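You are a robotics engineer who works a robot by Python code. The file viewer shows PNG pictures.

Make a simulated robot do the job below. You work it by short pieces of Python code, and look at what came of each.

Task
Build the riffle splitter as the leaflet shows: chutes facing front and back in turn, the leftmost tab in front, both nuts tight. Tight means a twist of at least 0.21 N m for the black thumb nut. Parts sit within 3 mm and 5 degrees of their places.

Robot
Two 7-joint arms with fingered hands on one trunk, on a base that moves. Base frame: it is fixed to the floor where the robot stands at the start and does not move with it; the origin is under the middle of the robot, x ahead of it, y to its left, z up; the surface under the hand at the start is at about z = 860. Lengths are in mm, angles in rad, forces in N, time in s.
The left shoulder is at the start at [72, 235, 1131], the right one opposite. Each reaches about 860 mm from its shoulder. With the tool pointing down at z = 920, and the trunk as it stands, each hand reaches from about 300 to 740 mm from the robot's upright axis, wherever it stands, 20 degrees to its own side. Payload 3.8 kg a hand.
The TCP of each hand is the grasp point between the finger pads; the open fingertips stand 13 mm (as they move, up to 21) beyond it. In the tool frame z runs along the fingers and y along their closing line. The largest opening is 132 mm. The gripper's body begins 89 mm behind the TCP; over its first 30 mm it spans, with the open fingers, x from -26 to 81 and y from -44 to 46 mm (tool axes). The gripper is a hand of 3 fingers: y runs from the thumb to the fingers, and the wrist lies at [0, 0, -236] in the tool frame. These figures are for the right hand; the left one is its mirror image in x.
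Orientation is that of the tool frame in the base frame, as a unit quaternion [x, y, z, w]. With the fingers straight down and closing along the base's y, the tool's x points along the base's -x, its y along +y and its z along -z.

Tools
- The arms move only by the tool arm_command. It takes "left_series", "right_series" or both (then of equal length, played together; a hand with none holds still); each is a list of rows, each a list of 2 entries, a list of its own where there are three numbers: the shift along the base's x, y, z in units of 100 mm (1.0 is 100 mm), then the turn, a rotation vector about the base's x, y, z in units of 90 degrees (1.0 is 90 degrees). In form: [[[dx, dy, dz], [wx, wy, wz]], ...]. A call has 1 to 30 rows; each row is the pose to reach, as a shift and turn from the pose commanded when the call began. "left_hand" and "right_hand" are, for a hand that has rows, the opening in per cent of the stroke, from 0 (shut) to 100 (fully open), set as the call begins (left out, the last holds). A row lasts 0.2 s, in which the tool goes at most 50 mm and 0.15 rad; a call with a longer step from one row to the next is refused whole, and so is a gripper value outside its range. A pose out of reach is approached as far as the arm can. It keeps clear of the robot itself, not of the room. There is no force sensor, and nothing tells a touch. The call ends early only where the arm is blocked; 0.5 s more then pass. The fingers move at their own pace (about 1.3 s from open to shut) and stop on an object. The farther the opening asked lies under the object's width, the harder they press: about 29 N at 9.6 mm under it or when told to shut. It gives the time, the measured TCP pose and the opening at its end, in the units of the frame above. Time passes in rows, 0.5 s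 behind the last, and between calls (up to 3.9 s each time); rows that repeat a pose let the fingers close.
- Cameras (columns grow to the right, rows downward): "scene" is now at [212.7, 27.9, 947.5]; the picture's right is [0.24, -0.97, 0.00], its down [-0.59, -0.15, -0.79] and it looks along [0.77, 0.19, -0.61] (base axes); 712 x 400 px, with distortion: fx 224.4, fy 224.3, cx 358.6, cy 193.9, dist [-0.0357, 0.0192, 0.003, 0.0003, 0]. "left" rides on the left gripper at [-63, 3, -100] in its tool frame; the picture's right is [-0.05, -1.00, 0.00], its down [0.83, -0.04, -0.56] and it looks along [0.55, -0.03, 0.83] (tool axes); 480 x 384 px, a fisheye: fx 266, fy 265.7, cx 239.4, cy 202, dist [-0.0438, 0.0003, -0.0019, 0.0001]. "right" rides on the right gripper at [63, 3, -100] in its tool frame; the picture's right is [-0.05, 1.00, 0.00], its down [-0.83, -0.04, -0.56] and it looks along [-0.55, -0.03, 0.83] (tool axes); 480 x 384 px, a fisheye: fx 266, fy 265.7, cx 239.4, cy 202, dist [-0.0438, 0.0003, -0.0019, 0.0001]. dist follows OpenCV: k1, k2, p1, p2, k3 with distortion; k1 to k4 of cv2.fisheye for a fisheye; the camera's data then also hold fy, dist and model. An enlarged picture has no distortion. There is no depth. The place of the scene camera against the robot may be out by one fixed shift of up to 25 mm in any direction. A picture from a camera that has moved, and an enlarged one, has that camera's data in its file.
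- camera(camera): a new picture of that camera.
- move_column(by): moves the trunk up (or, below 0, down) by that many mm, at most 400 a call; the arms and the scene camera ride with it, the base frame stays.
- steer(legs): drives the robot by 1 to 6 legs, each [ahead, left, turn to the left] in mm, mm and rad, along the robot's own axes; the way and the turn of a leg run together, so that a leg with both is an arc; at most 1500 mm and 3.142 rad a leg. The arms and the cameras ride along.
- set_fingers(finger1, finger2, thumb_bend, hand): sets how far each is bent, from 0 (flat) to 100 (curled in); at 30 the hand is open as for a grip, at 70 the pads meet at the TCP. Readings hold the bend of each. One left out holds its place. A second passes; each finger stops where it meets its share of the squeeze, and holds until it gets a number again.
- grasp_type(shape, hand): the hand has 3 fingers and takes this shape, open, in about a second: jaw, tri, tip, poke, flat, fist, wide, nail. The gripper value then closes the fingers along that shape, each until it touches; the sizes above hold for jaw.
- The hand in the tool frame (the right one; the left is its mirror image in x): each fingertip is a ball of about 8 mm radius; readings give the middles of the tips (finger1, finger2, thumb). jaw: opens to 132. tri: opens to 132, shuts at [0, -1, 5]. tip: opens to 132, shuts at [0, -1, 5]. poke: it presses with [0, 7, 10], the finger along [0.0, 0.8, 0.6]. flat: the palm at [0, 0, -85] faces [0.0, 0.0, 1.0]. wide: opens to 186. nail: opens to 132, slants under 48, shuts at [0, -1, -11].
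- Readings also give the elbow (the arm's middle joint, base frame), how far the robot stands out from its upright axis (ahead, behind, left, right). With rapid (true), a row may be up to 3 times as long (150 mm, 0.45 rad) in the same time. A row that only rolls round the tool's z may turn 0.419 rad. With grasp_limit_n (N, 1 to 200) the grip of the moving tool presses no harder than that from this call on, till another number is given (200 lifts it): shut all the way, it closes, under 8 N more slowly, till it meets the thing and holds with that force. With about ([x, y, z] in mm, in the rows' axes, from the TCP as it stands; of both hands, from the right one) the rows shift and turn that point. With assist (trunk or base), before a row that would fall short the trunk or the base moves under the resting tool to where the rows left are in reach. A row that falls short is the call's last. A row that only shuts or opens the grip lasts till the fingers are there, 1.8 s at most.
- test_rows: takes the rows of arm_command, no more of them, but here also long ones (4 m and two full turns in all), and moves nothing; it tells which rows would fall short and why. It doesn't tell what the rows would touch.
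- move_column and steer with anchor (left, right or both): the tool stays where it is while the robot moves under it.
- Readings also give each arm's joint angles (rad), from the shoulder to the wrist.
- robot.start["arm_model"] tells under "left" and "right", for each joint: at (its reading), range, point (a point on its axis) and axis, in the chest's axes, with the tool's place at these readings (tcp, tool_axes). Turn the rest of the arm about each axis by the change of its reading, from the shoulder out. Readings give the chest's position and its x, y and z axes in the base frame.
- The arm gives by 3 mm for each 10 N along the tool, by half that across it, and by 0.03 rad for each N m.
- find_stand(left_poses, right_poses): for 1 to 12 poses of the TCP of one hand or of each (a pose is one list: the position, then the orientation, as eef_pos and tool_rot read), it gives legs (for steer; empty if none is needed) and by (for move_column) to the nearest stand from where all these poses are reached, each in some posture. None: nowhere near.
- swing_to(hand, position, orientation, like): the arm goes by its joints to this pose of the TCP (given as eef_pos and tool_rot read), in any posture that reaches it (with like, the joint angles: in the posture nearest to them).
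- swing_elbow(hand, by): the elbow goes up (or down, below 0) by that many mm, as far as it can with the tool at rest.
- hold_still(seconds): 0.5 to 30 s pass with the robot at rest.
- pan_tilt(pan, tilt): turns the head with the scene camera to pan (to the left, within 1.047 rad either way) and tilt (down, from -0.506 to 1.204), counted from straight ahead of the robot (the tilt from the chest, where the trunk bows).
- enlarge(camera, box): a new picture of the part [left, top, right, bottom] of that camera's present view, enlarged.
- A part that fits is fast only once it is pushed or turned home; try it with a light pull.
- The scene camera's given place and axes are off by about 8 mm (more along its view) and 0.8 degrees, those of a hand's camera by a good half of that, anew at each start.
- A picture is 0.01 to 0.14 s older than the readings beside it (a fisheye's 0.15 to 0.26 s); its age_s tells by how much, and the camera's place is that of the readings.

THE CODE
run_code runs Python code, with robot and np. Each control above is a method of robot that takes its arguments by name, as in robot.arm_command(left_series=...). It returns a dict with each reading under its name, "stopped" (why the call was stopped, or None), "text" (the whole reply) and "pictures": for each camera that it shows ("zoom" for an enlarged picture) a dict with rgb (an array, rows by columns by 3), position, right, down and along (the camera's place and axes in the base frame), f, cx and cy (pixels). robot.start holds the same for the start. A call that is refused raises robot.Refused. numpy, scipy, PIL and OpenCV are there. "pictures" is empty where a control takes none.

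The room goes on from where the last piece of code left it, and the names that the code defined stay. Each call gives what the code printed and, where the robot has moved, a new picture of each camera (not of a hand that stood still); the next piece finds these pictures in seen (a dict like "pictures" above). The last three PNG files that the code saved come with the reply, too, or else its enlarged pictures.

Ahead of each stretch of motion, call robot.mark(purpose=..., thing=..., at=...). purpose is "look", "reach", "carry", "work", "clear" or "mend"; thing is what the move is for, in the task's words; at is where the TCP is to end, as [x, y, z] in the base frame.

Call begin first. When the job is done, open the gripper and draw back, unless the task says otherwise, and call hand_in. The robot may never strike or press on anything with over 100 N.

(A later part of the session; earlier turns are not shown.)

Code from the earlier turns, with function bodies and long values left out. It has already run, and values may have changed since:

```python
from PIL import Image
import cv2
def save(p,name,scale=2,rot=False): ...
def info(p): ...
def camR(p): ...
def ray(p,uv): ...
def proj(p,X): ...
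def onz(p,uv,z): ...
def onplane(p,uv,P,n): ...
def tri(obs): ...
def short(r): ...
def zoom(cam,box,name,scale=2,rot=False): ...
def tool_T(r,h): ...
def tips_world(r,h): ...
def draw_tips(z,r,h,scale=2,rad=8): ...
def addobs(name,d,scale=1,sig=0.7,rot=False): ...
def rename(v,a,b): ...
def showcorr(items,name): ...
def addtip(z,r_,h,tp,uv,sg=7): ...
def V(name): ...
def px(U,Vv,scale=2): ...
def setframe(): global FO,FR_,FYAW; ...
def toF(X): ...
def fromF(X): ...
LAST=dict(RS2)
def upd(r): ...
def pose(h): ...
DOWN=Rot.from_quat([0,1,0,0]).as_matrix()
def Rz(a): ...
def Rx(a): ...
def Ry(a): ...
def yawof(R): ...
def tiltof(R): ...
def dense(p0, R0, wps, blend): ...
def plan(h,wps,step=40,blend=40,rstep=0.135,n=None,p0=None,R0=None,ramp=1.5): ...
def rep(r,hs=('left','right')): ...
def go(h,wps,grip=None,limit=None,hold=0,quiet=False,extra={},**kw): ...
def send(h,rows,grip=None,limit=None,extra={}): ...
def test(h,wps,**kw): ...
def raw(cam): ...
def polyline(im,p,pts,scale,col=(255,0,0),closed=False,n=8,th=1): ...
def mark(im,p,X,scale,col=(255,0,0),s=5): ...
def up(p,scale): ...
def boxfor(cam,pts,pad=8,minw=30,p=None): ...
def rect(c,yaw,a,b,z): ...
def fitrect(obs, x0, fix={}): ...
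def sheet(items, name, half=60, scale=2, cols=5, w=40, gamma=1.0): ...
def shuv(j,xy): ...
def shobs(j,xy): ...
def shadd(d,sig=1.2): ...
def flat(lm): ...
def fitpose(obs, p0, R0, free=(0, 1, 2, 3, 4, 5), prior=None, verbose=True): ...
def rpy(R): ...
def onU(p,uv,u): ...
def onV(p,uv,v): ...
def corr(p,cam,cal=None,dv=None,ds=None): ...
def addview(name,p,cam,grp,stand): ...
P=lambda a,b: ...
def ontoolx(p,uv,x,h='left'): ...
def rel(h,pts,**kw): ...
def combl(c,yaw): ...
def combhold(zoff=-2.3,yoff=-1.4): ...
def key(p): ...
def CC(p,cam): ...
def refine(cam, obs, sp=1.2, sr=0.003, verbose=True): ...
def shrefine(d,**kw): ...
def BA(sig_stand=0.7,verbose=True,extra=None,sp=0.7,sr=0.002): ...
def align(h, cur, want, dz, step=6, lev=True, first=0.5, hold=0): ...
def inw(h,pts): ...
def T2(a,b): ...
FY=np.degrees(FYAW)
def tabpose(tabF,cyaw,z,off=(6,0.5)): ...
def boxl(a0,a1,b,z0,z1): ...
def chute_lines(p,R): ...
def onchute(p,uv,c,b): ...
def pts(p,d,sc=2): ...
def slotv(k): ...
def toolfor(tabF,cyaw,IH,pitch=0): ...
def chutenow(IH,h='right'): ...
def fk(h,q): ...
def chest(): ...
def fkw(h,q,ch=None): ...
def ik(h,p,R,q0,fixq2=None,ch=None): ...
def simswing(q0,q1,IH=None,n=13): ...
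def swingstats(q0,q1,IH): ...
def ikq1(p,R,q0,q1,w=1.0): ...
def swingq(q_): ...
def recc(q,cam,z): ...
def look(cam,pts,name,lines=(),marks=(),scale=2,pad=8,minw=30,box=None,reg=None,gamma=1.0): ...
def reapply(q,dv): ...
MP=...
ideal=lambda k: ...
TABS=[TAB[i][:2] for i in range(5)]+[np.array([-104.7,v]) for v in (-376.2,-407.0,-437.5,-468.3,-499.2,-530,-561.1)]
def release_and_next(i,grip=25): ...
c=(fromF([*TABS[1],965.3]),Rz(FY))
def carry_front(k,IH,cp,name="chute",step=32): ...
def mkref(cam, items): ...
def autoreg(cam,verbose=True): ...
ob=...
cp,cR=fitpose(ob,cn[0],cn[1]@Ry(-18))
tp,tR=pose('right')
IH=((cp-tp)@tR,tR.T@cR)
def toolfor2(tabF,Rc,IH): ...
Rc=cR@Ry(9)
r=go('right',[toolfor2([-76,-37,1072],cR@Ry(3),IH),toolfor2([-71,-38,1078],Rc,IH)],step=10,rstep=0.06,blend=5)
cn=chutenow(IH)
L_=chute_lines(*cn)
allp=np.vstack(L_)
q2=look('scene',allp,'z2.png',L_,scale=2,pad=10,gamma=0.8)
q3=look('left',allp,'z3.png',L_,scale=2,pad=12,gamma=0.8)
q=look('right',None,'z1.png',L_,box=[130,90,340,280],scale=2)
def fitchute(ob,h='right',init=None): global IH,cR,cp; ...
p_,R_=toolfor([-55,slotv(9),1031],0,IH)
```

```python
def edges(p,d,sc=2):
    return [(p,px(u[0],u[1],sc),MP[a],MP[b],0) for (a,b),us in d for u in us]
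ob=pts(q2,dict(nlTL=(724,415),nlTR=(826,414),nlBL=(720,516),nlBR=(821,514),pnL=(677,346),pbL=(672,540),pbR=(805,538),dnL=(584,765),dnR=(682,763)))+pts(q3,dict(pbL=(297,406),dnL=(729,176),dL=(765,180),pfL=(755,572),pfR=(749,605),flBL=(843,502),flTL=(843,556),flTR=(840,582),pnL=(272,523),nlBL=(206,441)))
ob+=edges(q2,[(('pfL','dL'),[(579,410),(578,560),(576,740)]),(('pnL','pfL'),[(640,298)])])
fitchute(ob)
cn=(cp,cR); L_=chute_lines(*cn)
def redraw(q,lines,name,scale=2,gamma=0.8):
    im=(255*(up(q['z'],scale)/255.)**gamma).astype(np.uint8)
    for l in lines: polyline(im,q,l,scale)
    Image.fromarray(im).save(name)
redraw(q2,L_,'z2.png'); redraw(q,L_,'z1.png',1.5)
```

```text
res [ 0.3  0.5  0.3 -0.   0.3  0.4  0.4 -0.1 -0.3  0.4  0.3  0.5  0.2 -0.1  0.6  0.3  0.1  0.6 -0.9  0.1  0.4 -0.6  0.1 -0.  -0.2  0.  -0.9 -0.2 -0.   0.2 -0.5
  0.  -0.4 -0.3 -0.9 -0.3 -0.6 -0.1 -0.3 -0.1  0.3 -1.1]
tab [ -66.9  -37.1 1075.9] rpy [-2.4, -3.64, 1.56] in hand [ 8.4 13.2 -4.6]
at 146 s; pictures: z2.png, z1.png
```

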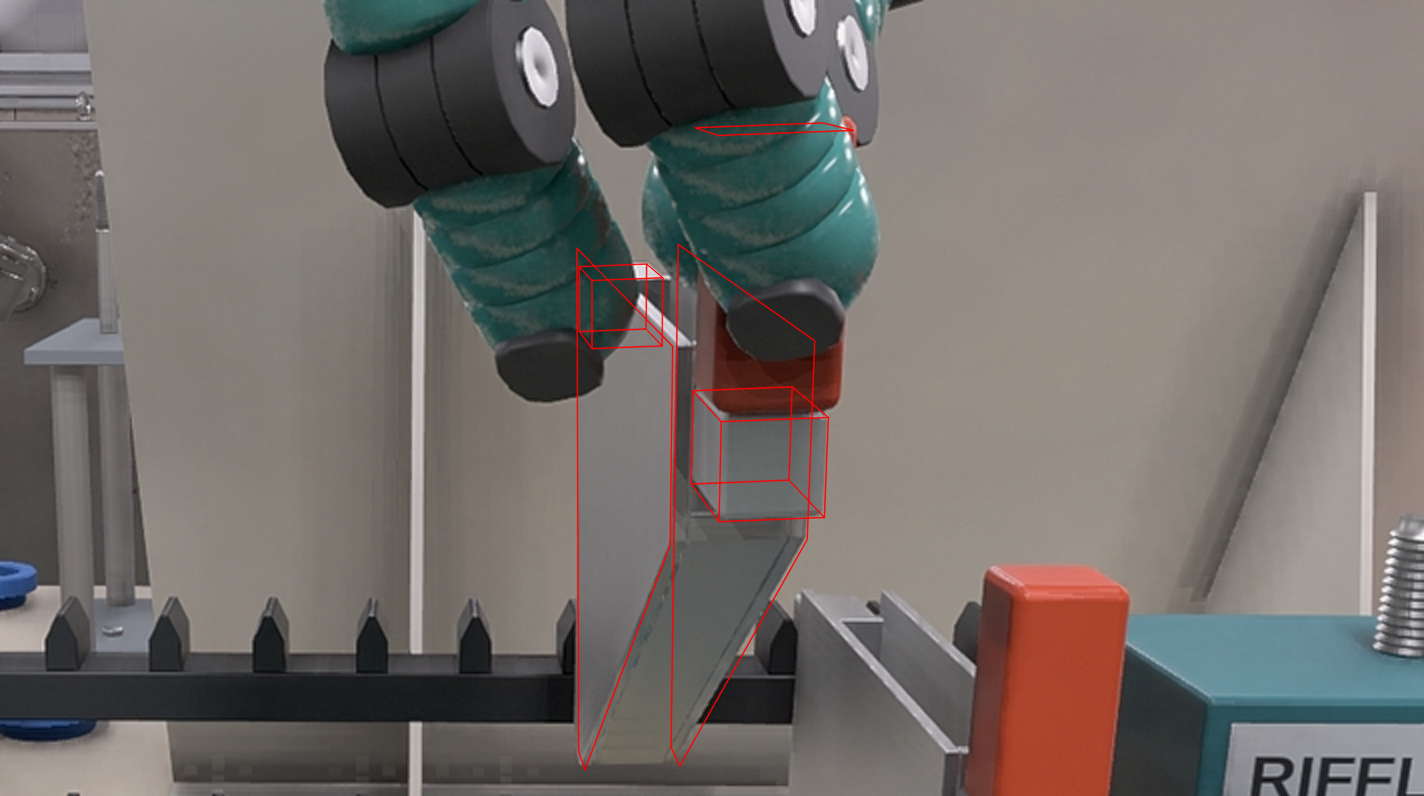

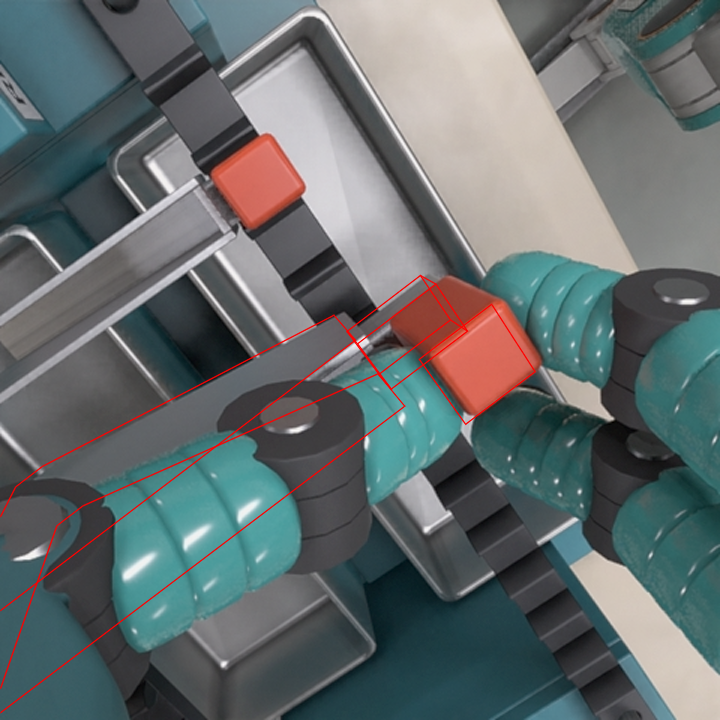

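```python
robot.mark(purpose="carry", thing="second chute", at=[float(x) for x in fromF([-55,slotv(9),1025])])
r=go('right',[toolfor([-61,slotv(9),1066],0,IH),toolfor([-57.5,slotv(9),1054],0,IH)],step=8,rstep=0.05,blend=4); print(r['right_fingertips'],r['right_bend'])
def watch(sc=2,sl=2,extra=[],pad=10,third=False):
    global q2,q3,q
    autoreg('scene',False); autoreg('left',False)
    cn=chutenow(IH); L_=chute_lines(*cn); allp=np.vstack(L_)
    q2=look('scene',allp,'z2.png',extra,scale=sc,pad=pad-3,gamma=0.8)
    q3=look('left',allp,'z3.png',extra,scale=sl,pad=pad,gamma=0.8)
    for qq,nm,s_ in ((q2,'z2.png',sc),(q3,'z3.png',sl)):
        im=qq['im'].copy()
        for k in ('nlBL','nlBR','pnL','pfL','pfR','dnL','flBL','pbL'): mark(im,qq,cn[0]+cn[1]@np.array(MP[k]),s_,(255,255,0),4)
        Image.fromarray(im).save(nm)
    if third: q=look('right',None,'z1.png',L_,box=[110,90,320,280],scale=1.5)
watch()
```

```text
t=147.7 right: [ 267.1  158.6 1044.8] yaw 53.55 tilt [-18.97, -3.0] open 9.0 | base [-170.6, 227.0, -0.014] chest [-190.8, 226.8, 1183.6] stopped None  
[[12.0, 20.3, 5.9], [-12.0, 21.2, 5.4], [0.0, 1.6, -2.6]] [62.0, 62.0, 75.0]
at 148 s; pictures: scene, right, z2.png, z3.png
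```

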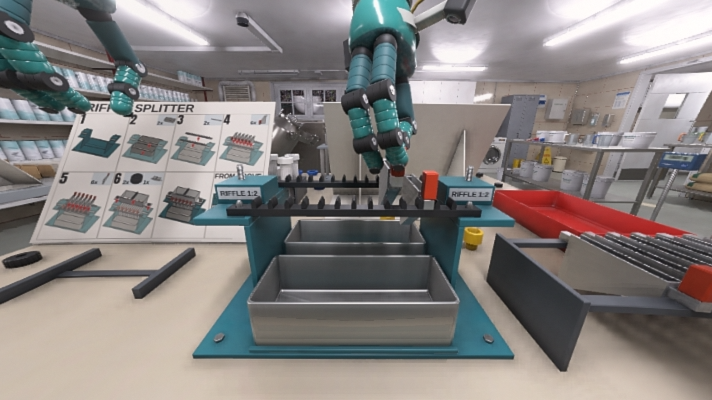

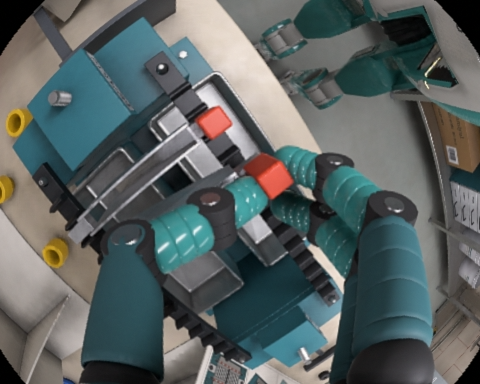

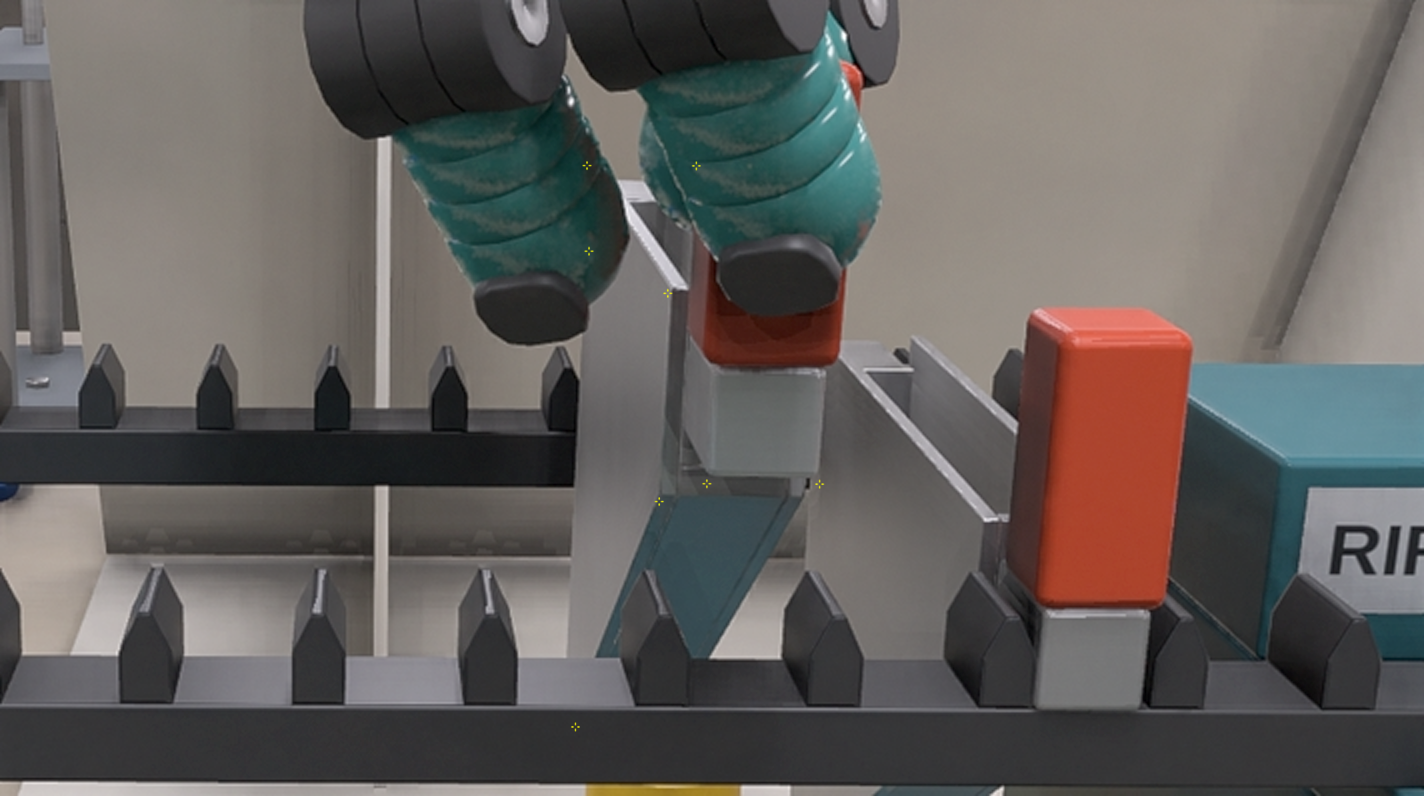

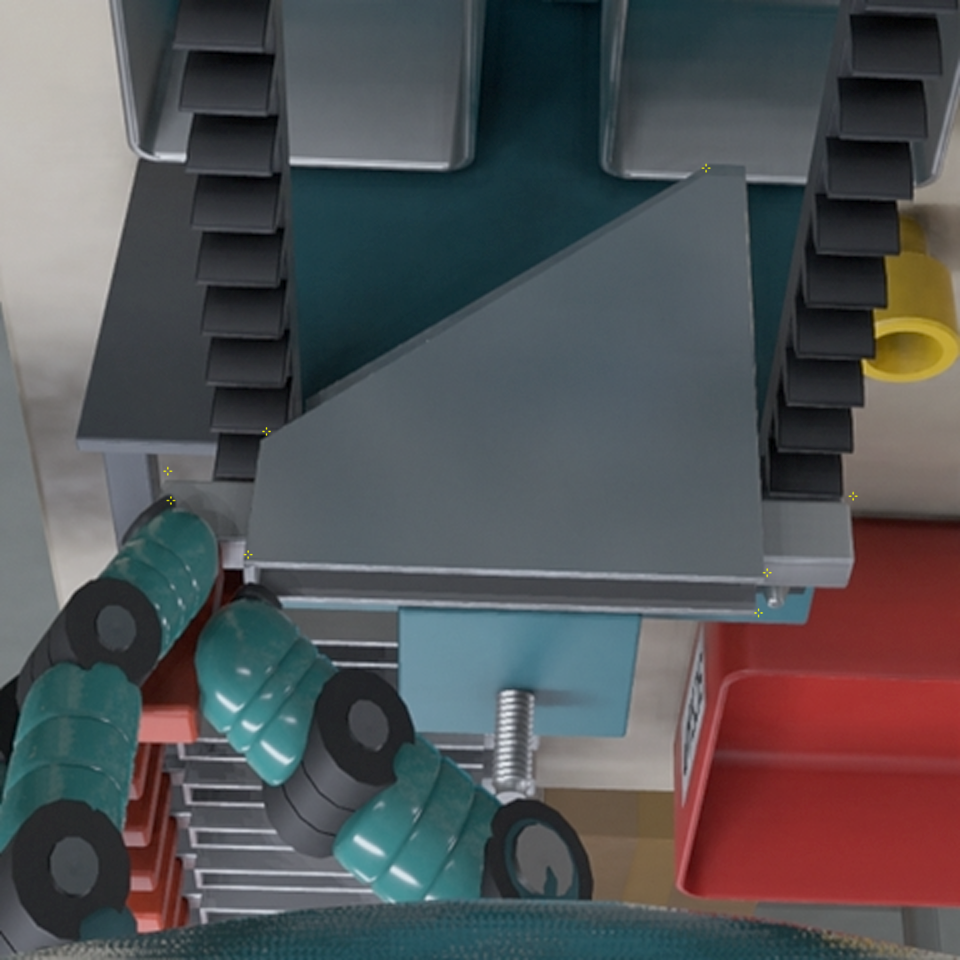

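```python
fitchute(pts(q2,dict(nlTL=(716,368),nlTR=(826,368),nlBL=(710,475),nlBR=(819,475),pnL=(672,290),pbL=(661,496),pbR=(803,496)))+pts(q3,dict(pbL=(261,438),dnL=(706,170),dL=(743,169),pfL=(765,578),pfR=(756,615),flBL=(850,504),flTL=(853,558),flTR=(848,587),pnL=(245,563),nlBL=(163,481)))+edges(q2,[(('pfL','dL'),[(583,350),(569,640)]),(('pnL','pfL'),[(628,228)])]))
def seat_front(k,u=-55.0,dv=-0.2,z=1031.3):
    r=go('right',[toolfor([u,slotv(k)+dv,1051],0,IH),toolfor([u,slotv(k)+dv,z],0,IH)],blend=2,step=7)
    check(k)
def check(k):
    autoreg('scene',False); autoreg('left',False)
    L_=chute_lines(*ideal(k)); allp=np.vstack(L_)
    a=look('scene',allp,None,L_[1:],scale=1.3,pad=8,gamma=0.8); b=look('left',allp,None,L_[1:],scale=1.3,pad=6,gamma=0.8)
    h=a['im'].shape[0]; Image.fromarray(np.hstack([a['im'],cv2.resize(b['im'],(h,h))])).save('z1.png')
seat_front(9)
```

```text
res [-0.   0.2  0.3 -0.1 -0.2  0.1  0.1 -0.1 -0.6 -0.2 -0.4 -0.   0.1 -0.4  0.2  0.3  0.5 -0.4 -0.5  0.   0.1 -0.1 -0.2 -0.2  0.4  0.4 -0.3  0.2  0.2  0.   0.3
 -0.1  0.6  0.2 -0.2 -0.   0.6]
tab [ -58.5  -39.5 1055.1] rpy [0.54, 0.12, -0.47] in hand [ 9.2 13.5 -5.3]
t=149.1 right: [ 270.6  156.8 1021. ] yaw 53.96 tilt [-19.1, -3.77] open 9.0 | base [-170.6, 227.0, -0.014] chest [-190.4, 226.8, 1183.4] stopped None
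at 149 s; pictures: scene, right, z1.png
```

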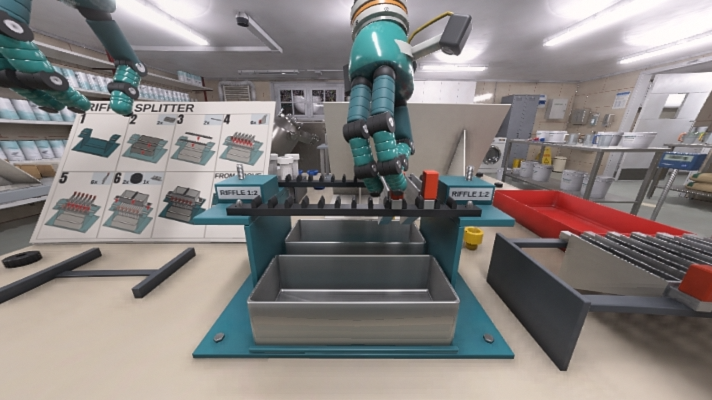

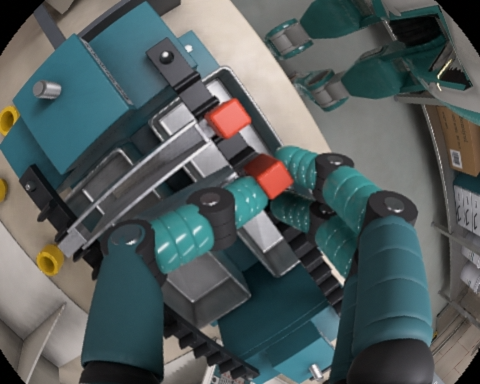

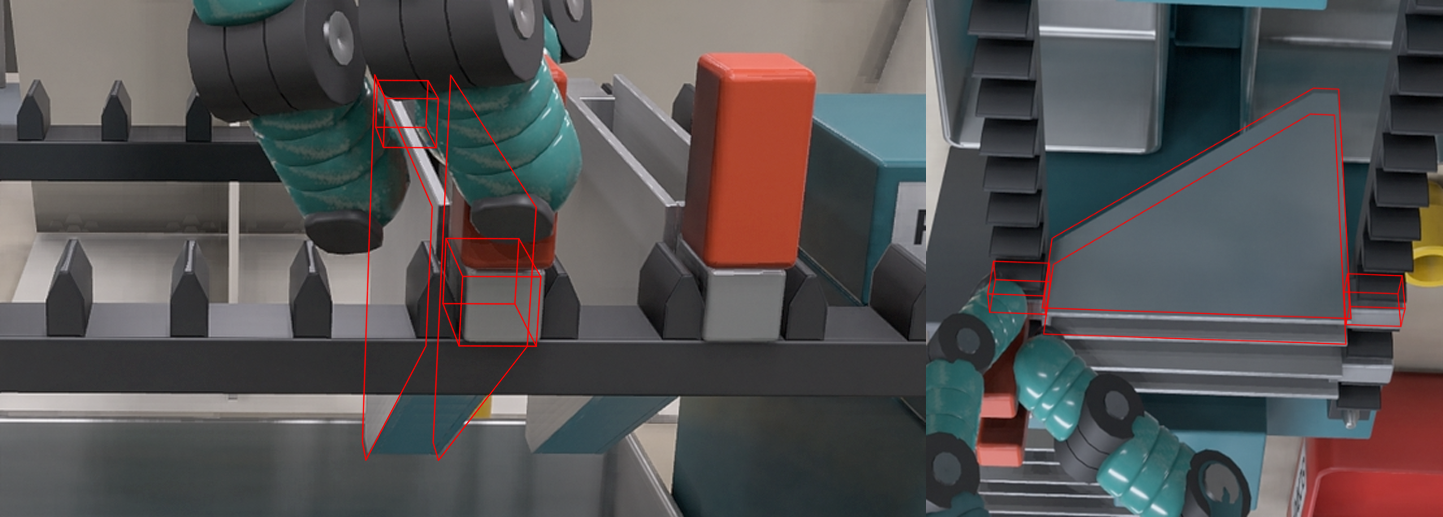

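```python
tp,tR=pose('right')
for t in ([0,1.6,-2.6],[0,-5,2],[0,-9,4],[0,-15,4],[0,-29,4],[12,29,5],[-12,29,5]): print(t,toF(tp+tR@np.array(t,float)))
```

```text
[0, 1.6, -2.6] [ -41.6  -39.6 1023.8]
[0, -5, 2] [ -37.6  -43.5 1018. ]
[0, -9, 4] [ -35.   -45.8 1015.2]
[0, -15, 4] [ -30.1  -48.9 1013.8]
[0, -29, 4] [ -18.6  -56.2 1010.5]
[12, 29, 5] [ -72.1  -36.2 1026. ]
[-12, 29, 5] [ -60.9  -15.8 1020. ]
at 149 s; pictures: none, as the robot has not moved
```

```python
tp,tR=pose('right'); robot.mark(purpose="clear", thing="second chute", at=[float(tp[0]),float(tp[1]),1065])
r=upd(robot.set_fingers(finger1=57,thumb_bend=73,hand='right')); print(r['right_fingertips'],r['right_bend'])
check(9)
```

```text
[[12.2, 29.3, 6.0], [-12.0, 21.2, 5.4], [0.0, 2.9, -4.4]] [56.0, 62.0, 76.0]
at 151 s; pictures: scene, right, z1.png
```

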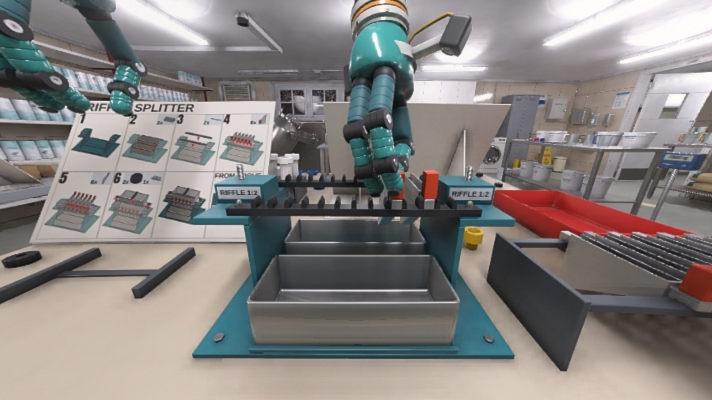

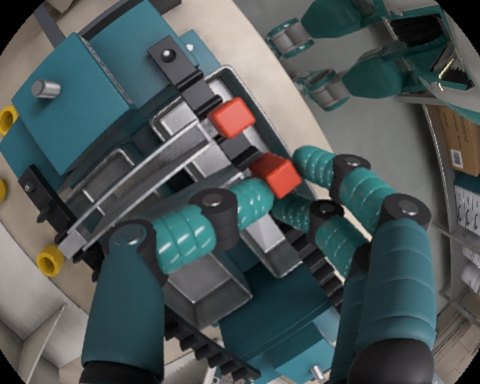

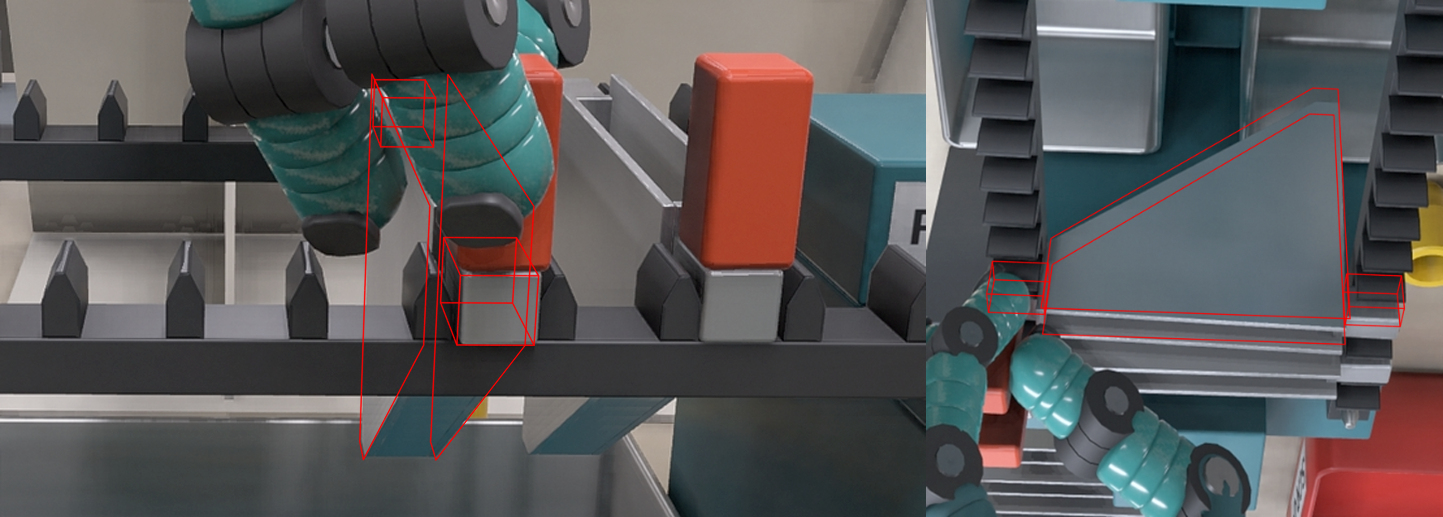

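```python
def next_tab(i,start=[]):
    p,R=tabpose(TABS[i],0,983,off=(6,0)); pg,_=tabpose(TABS[i],0,960)
    robot.mark(purpose="reach", thing="next chute", at=[float(x) for x in pg])
    tp,tR=pose('right'); f=toF(tp); mid=fromF([min(f[0],-75),max(-190,TABS[i][1]+40),1068])
    r=go('right',start+[(mid,R),(p+[0,0,30],None),(p,None)],blend=[25]*len(start)+[60,20],grip=19)
    global c,q
    c=(fromF([*TABS[i],965.3]),Rz(FY)); q=look('right',None,'z2.png',chute_lines(*c)[:1],box=[190,110,290,200],scale=1.2)
    return r
tp,tR=pose('right')
r=go('right',[(tp+FR_@[3,0,3],None),(tp+FR_@[3,0,48],None)],blend=2,step=25)
r=next_tab(2); check(9)
```

```text
t=151.9 right: [ 273.9  156.9 1068.9] yaw 53.86 tilt [-19.07, -3.35] open 21.4 | base [-170.6, 227.0, -0.014] chest [-189.5, 225.8, 1182.8] stopped None  
t=154.2 right: [189.  -72.5 983.8] yaw 56.21 tilt [-0.15, -0.21] open 25.3 | base [-170.6, 227.0, -0.014] chest [-188.1, 226.1, 1182.1] stopped None
at 154 s; pictures: scene, right, z2.png, z1.png
```

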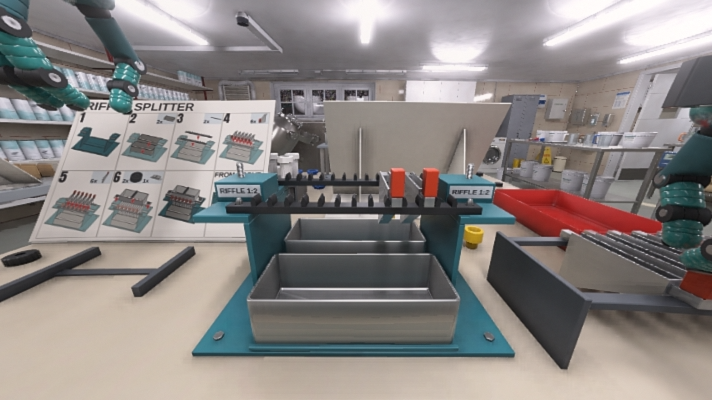

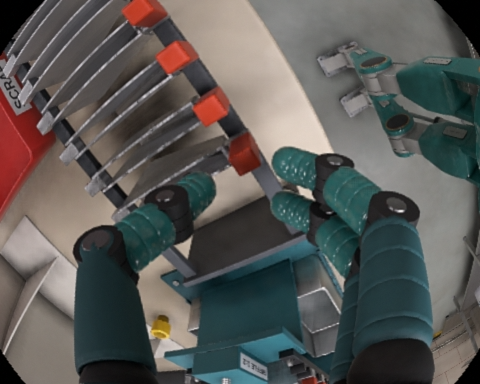

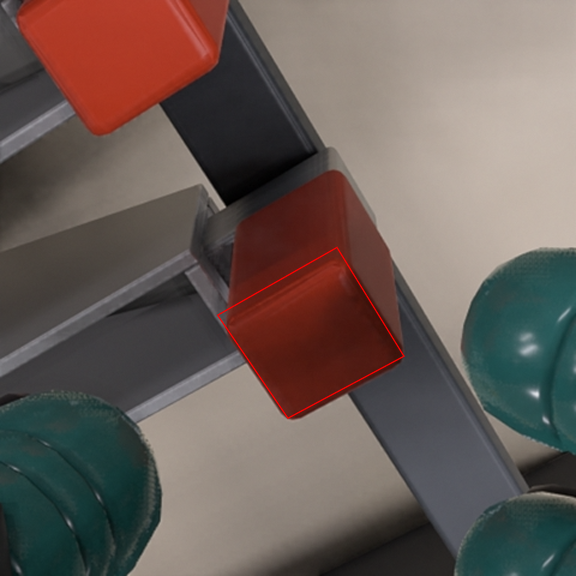

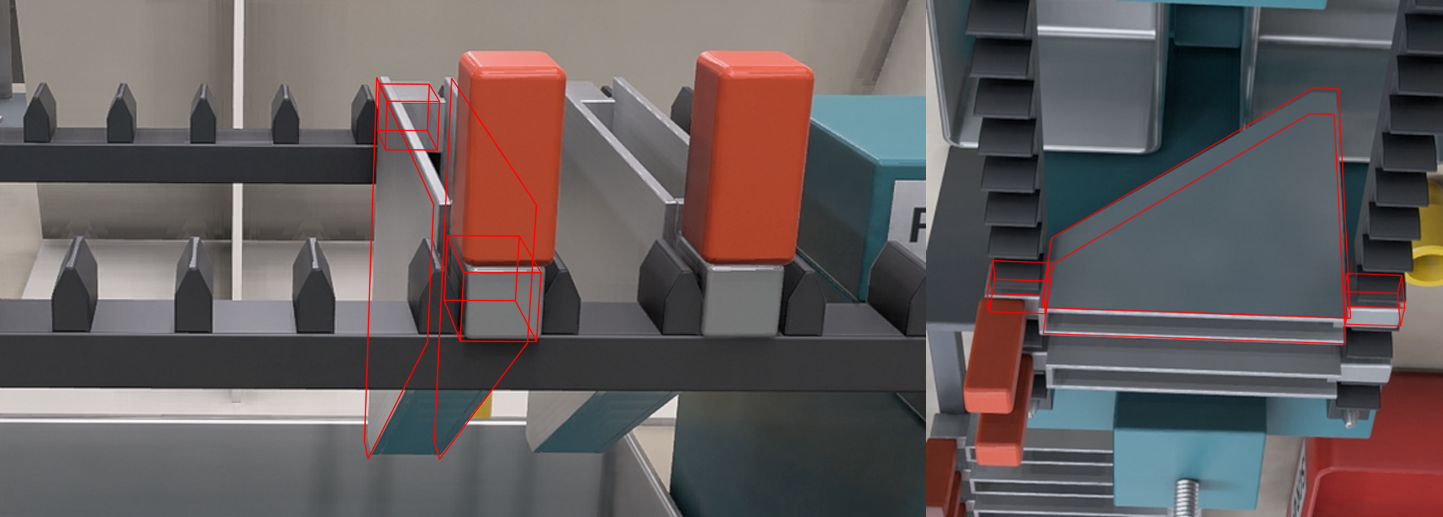

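```python
def pinch(i,f1=72,th=71,z=959.5,dv=0.3):
    global q,q2
    p,R=tabpose(TABS[i]+[0,dv],0,z,off=(6,0))
    r=go('right',[(p,R)],step=15)
    r=upd(robot.set_fingers(finger1=f1,thumb_bend=th,hand='right')); rep(r,('right',)); T=np.array(r['right_fingertips']); print(r['right_fingertips'],r['right_bend'],'tips apart',np.linalg.norm(T[0]-T[2]).round(1))
    q=look('right',None,'z1.png',chute_lines(*c),box=[90,70,300,260],scale=2)
pinch(2)
```

```text
t=155.4 right: [188.3 -72.5 959.9] yaw 56.31 tilt [0.22, -0.4] open 25.5 | base [-170.6, 227.0, -0.014] chest [-188.5, 226.2, 1182.1] stopped None  
t=156.7 right: [190.  -73.4 959.7] yaw 56.21 tilt [0.31, -0.09] open 9.9 | base [-170.6, 227.1, -0.014] chest [-188.2, 226.2, 1182.0] stopped None  
[[11.8, 13.9, 5.9], [-12.0, 21.2, 5.4], [-0.5, -8.1, 3.6]] [66.0, 62.0, 71.0] tips apart 25.3
at 157 s; pictures: scene, right, z1.png
```

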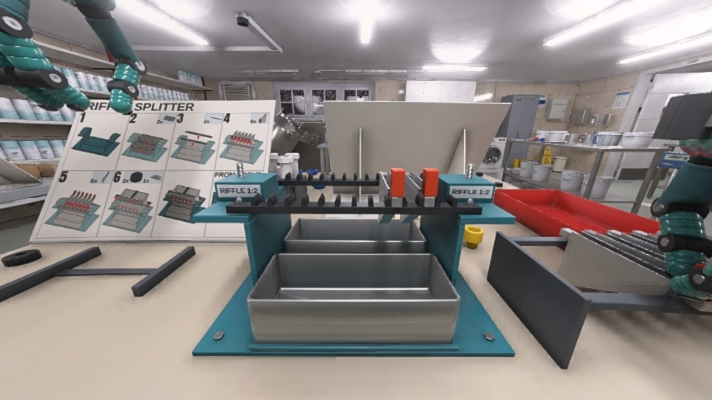

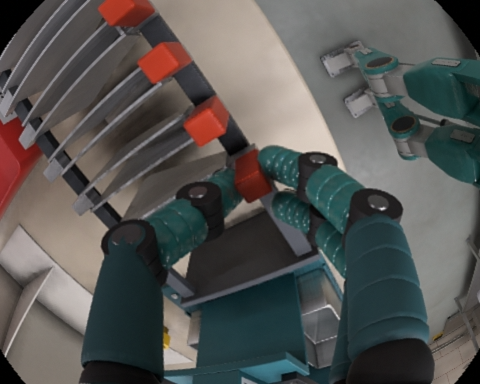

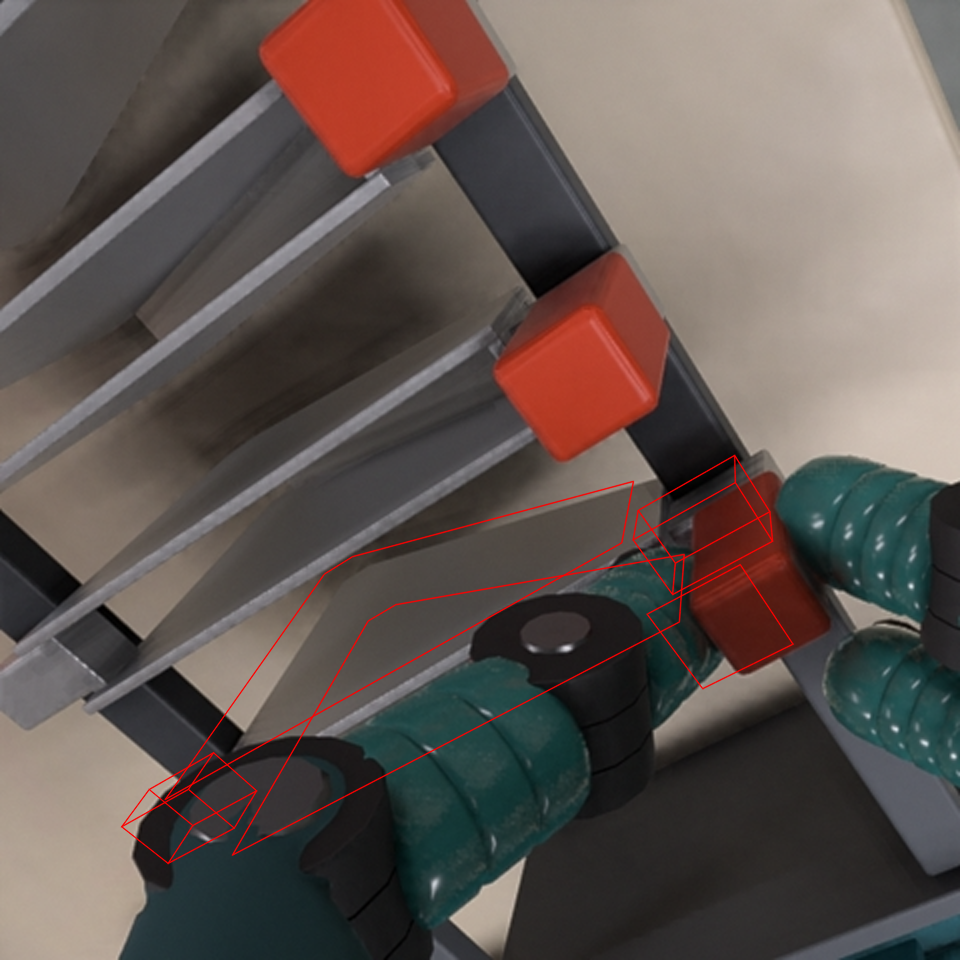

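```python
fitchute(pts(q,dict(tNR=(787,539),tNL=(833,626),tFL=(741,678),tFR=(687,594),pbR=(652,479),dnR=(368,565),dR=(338,584)))+edges(q,[(('pnR','pfR'),[(330,725),(460,648)]),(('pfR','dR'),[(250,735)])]),init=c)
print({k:toF(cp+cR@np.array(MP[k])) for k in ('dL','pbL','nlBL','flBR')})
```

```text
res [-0.6 -0.8  0.3 -0.   0.7  0.3 -0.5  0.   0.7  0.8 -0.2 -0.2 -0.1  0.3  0.5  0.2 -0.8]
tab [-109.  -280.9  963.4] rpy [-0.22, -1.66, 1.46] in hand [ 7.4  6.  -3.7]
{'dL': array([  -7.7, -271.6,  870.3]), 'pbL': array([ -97. , -273.7,  922.4]), 'nlBL': array([-113.3, -276.2,  928.2]), 'flBR': array([   6.9, -283.1,  931.8])}
at 157 s; pictures: none, as the robot has not moved
```

```python
def carry_front(k,name="chute",step=32,uo=-62):
    c_=toF(cp); sv=slotv(k); tgt=fromF([-55,sv,1025])
    robot.mark(purpose="carry", thing=name, at=[float(x) for x in tgt])
    r=go('right',[toolfor([c_[0]+1,c_[1],c_[2]+15],0,IH),toolfor([c_[0]+1,c_[1],1146],0,IH),toolfor([uo,sv,1146],0,IH),toolfor([uo,sv,1061],0,IH)],blend=[6,55,25],step=step)
    print(r['right_fingertips']); watch()
carry_front(7,"third chute")
```

```text
t=160.7 right: [ 260.   194.4 1057.2] yaw 54.92 tilt [-1.54, 0.23] open 9.7 | base [-170.6, 227.0, -0.014] chest [-189.3, 226.4, 1182.8] stopped None  
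[[11.8, 13.9, 5.9], [-12.0, 21.2, 5.4], [0.4, -7.2, 2.4]]
at 161 s; pictures: scene, right, z2.png, z3.png
```

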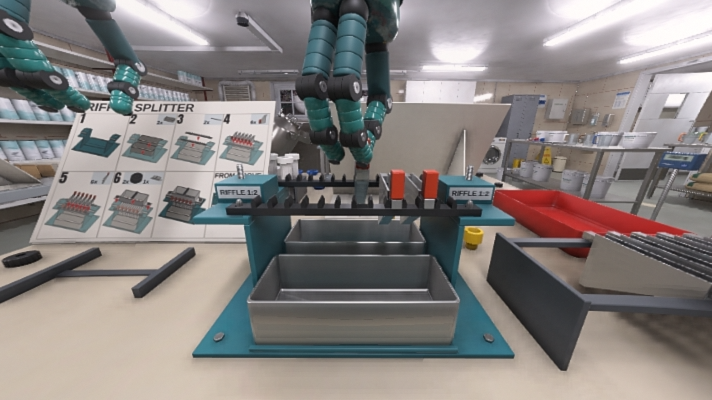

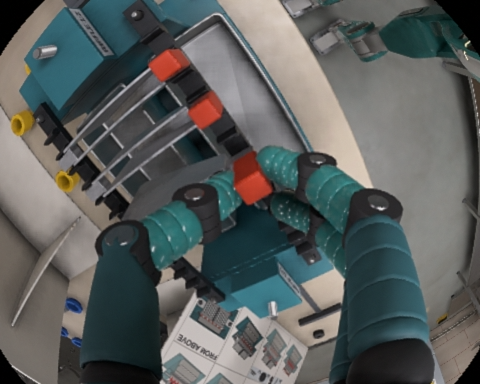

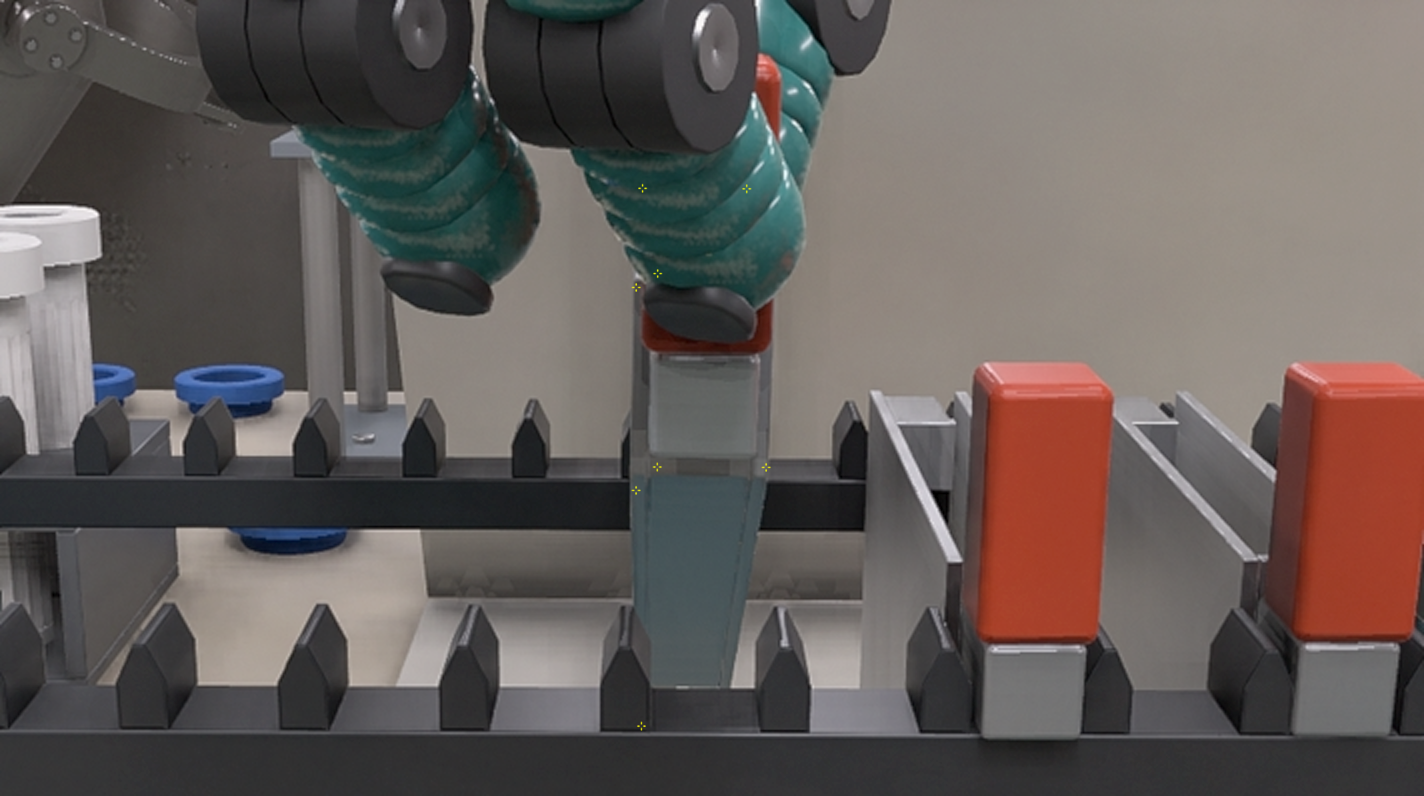

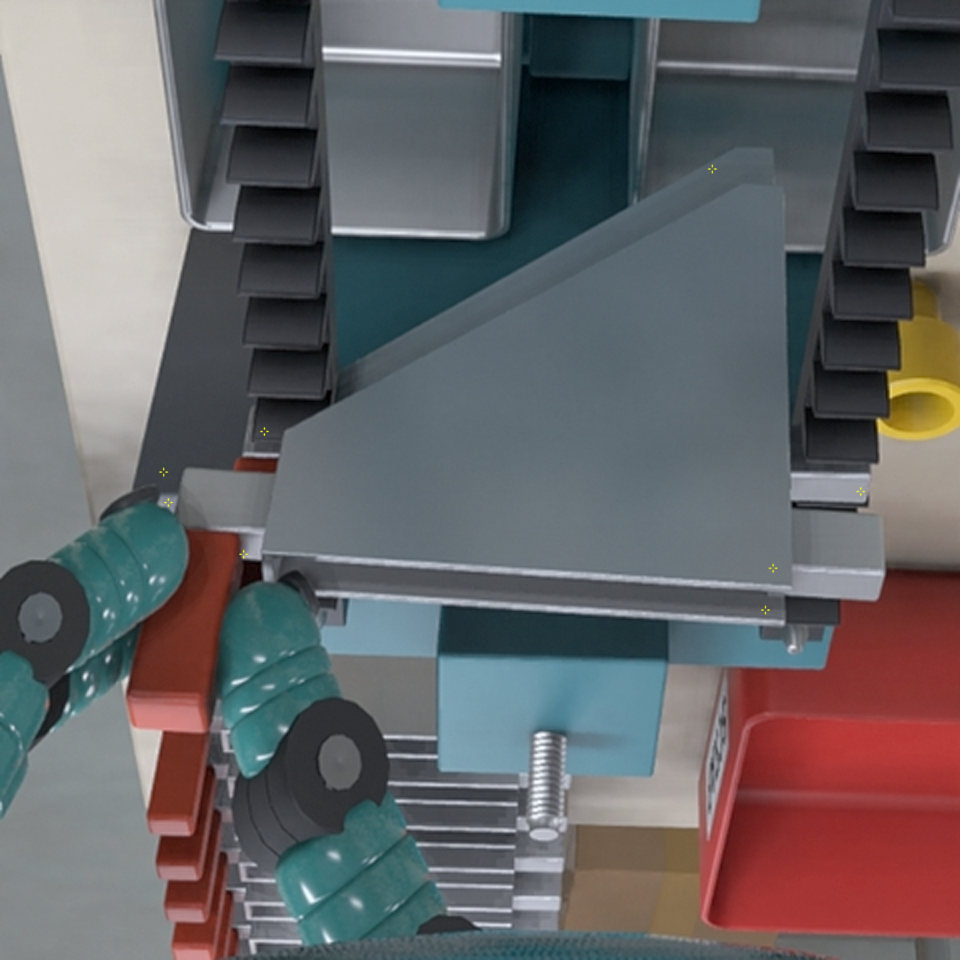

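```python
import inspect
ob=pts(q2,{'nlTL':(650,355),'nlTR':(759,355),'nlBL':(649,458),'nlBR':(757,458),'pbL':(631,475),'pbR':(766,476)})+pts(q3,{'pbL':(284,431),'dnL':(742,183),'dL':(783,187),'pfL':(791,584),'pfR':(783,624),'flBL':(881,515),'flTL':(886,570),'flTR':(879,600),'pnL':(264,552),'nlBL':(183,468)})+edges(q2,[(('pbR','dnR'),[(732,685)])])
print(slotv(7)); fitchute(ob)
L_=chute_lines(cp,cR)
for qq,nm in ((q2,'z2.png'),(q3,'z3.png')):
    im=qq['im'].copy()
    for l in L_: polyline(im,qq,l,2)
    Image.fromarray(im).save(nm)
```

```text
-7.465000000000001
res [ 0.2  0.3  0.1  0.3  0.1  0.  -0.   0.  -0.   0.3  0.  -0.2 -0.2 -0.   0.3 -0.1  0.3  0.3 -0.3 -0.1 -0.7 -0.2  0.2  0.6 -0.1  0.1 -0.1  0.1 -0.1 -0.7 -0.2
 -0.  -0.3]
tab [ -61.7   -6.5 1061.3] rpy [-0.75, -1.89, 0.72] in hand [ 5.3  4.7 -3.9]
at 161 s; pictures: z2.png, z3.png
```

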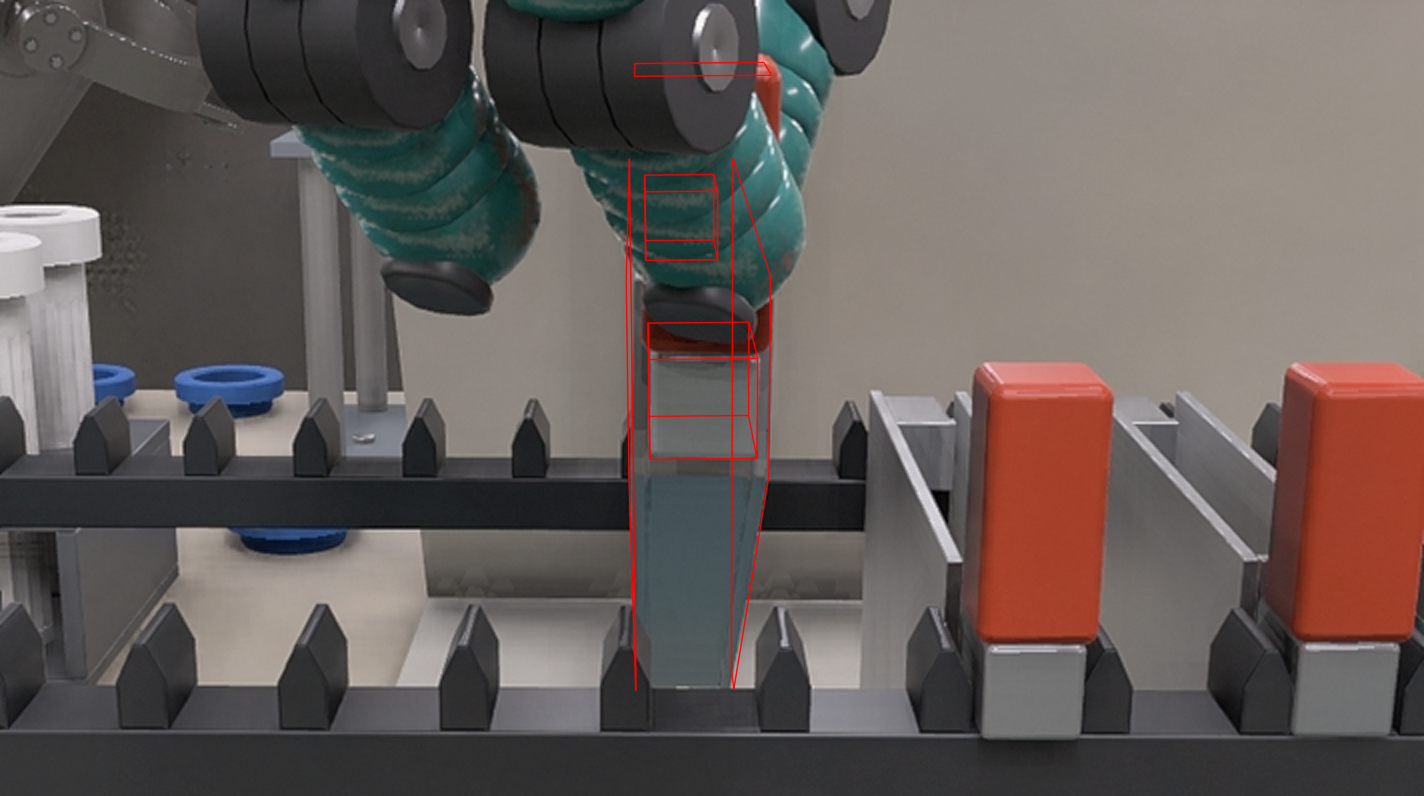

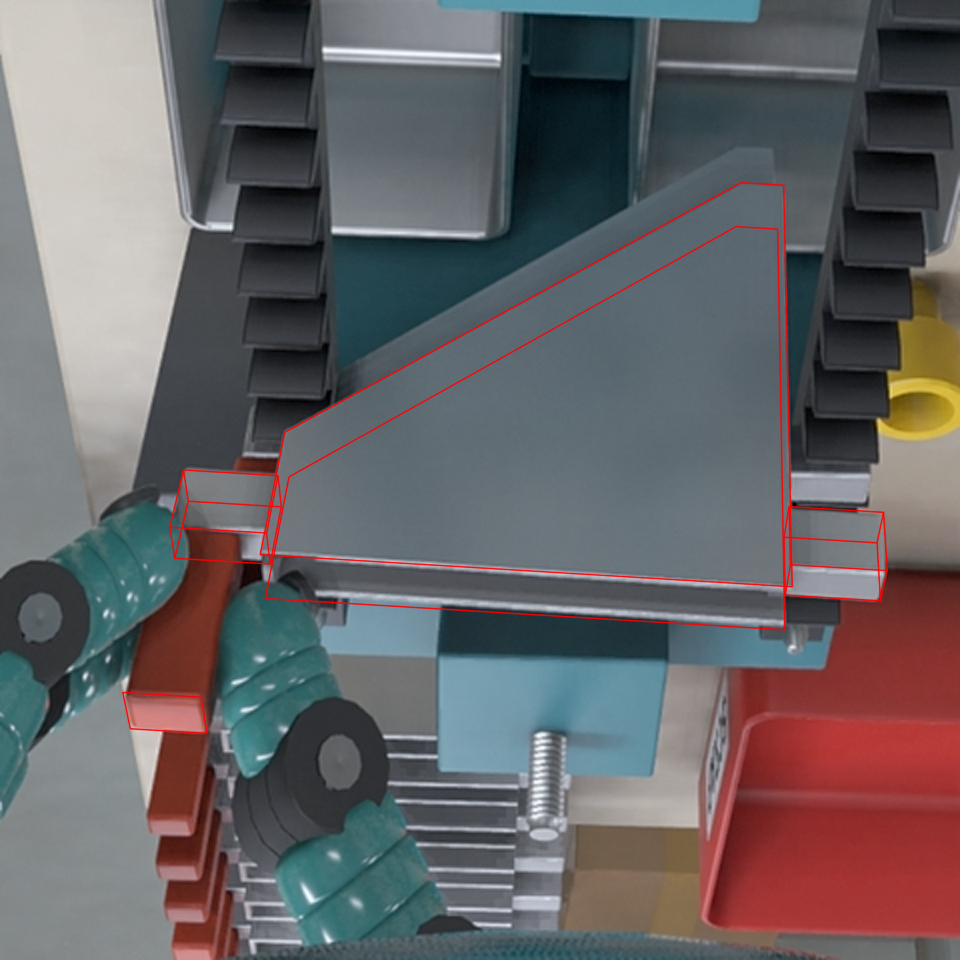

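```python
robot.mark(purpose="carry", thing="chute 3 (tab in front)", at=[float(x) for x in fromF([-55,slotv(7),1025])])
seat_front(7)
```

```text
t=162.5 right: [ 266.5  193.3 1026.4] yaw 54.00 tilt [-2.98, 1.31] open 9.7 | base [-170.6, 227.0, -0.014] chest [-189.3, 226.4, 1182.8] stopped None
at 163 s; pictures: scene, right, z1.png
```

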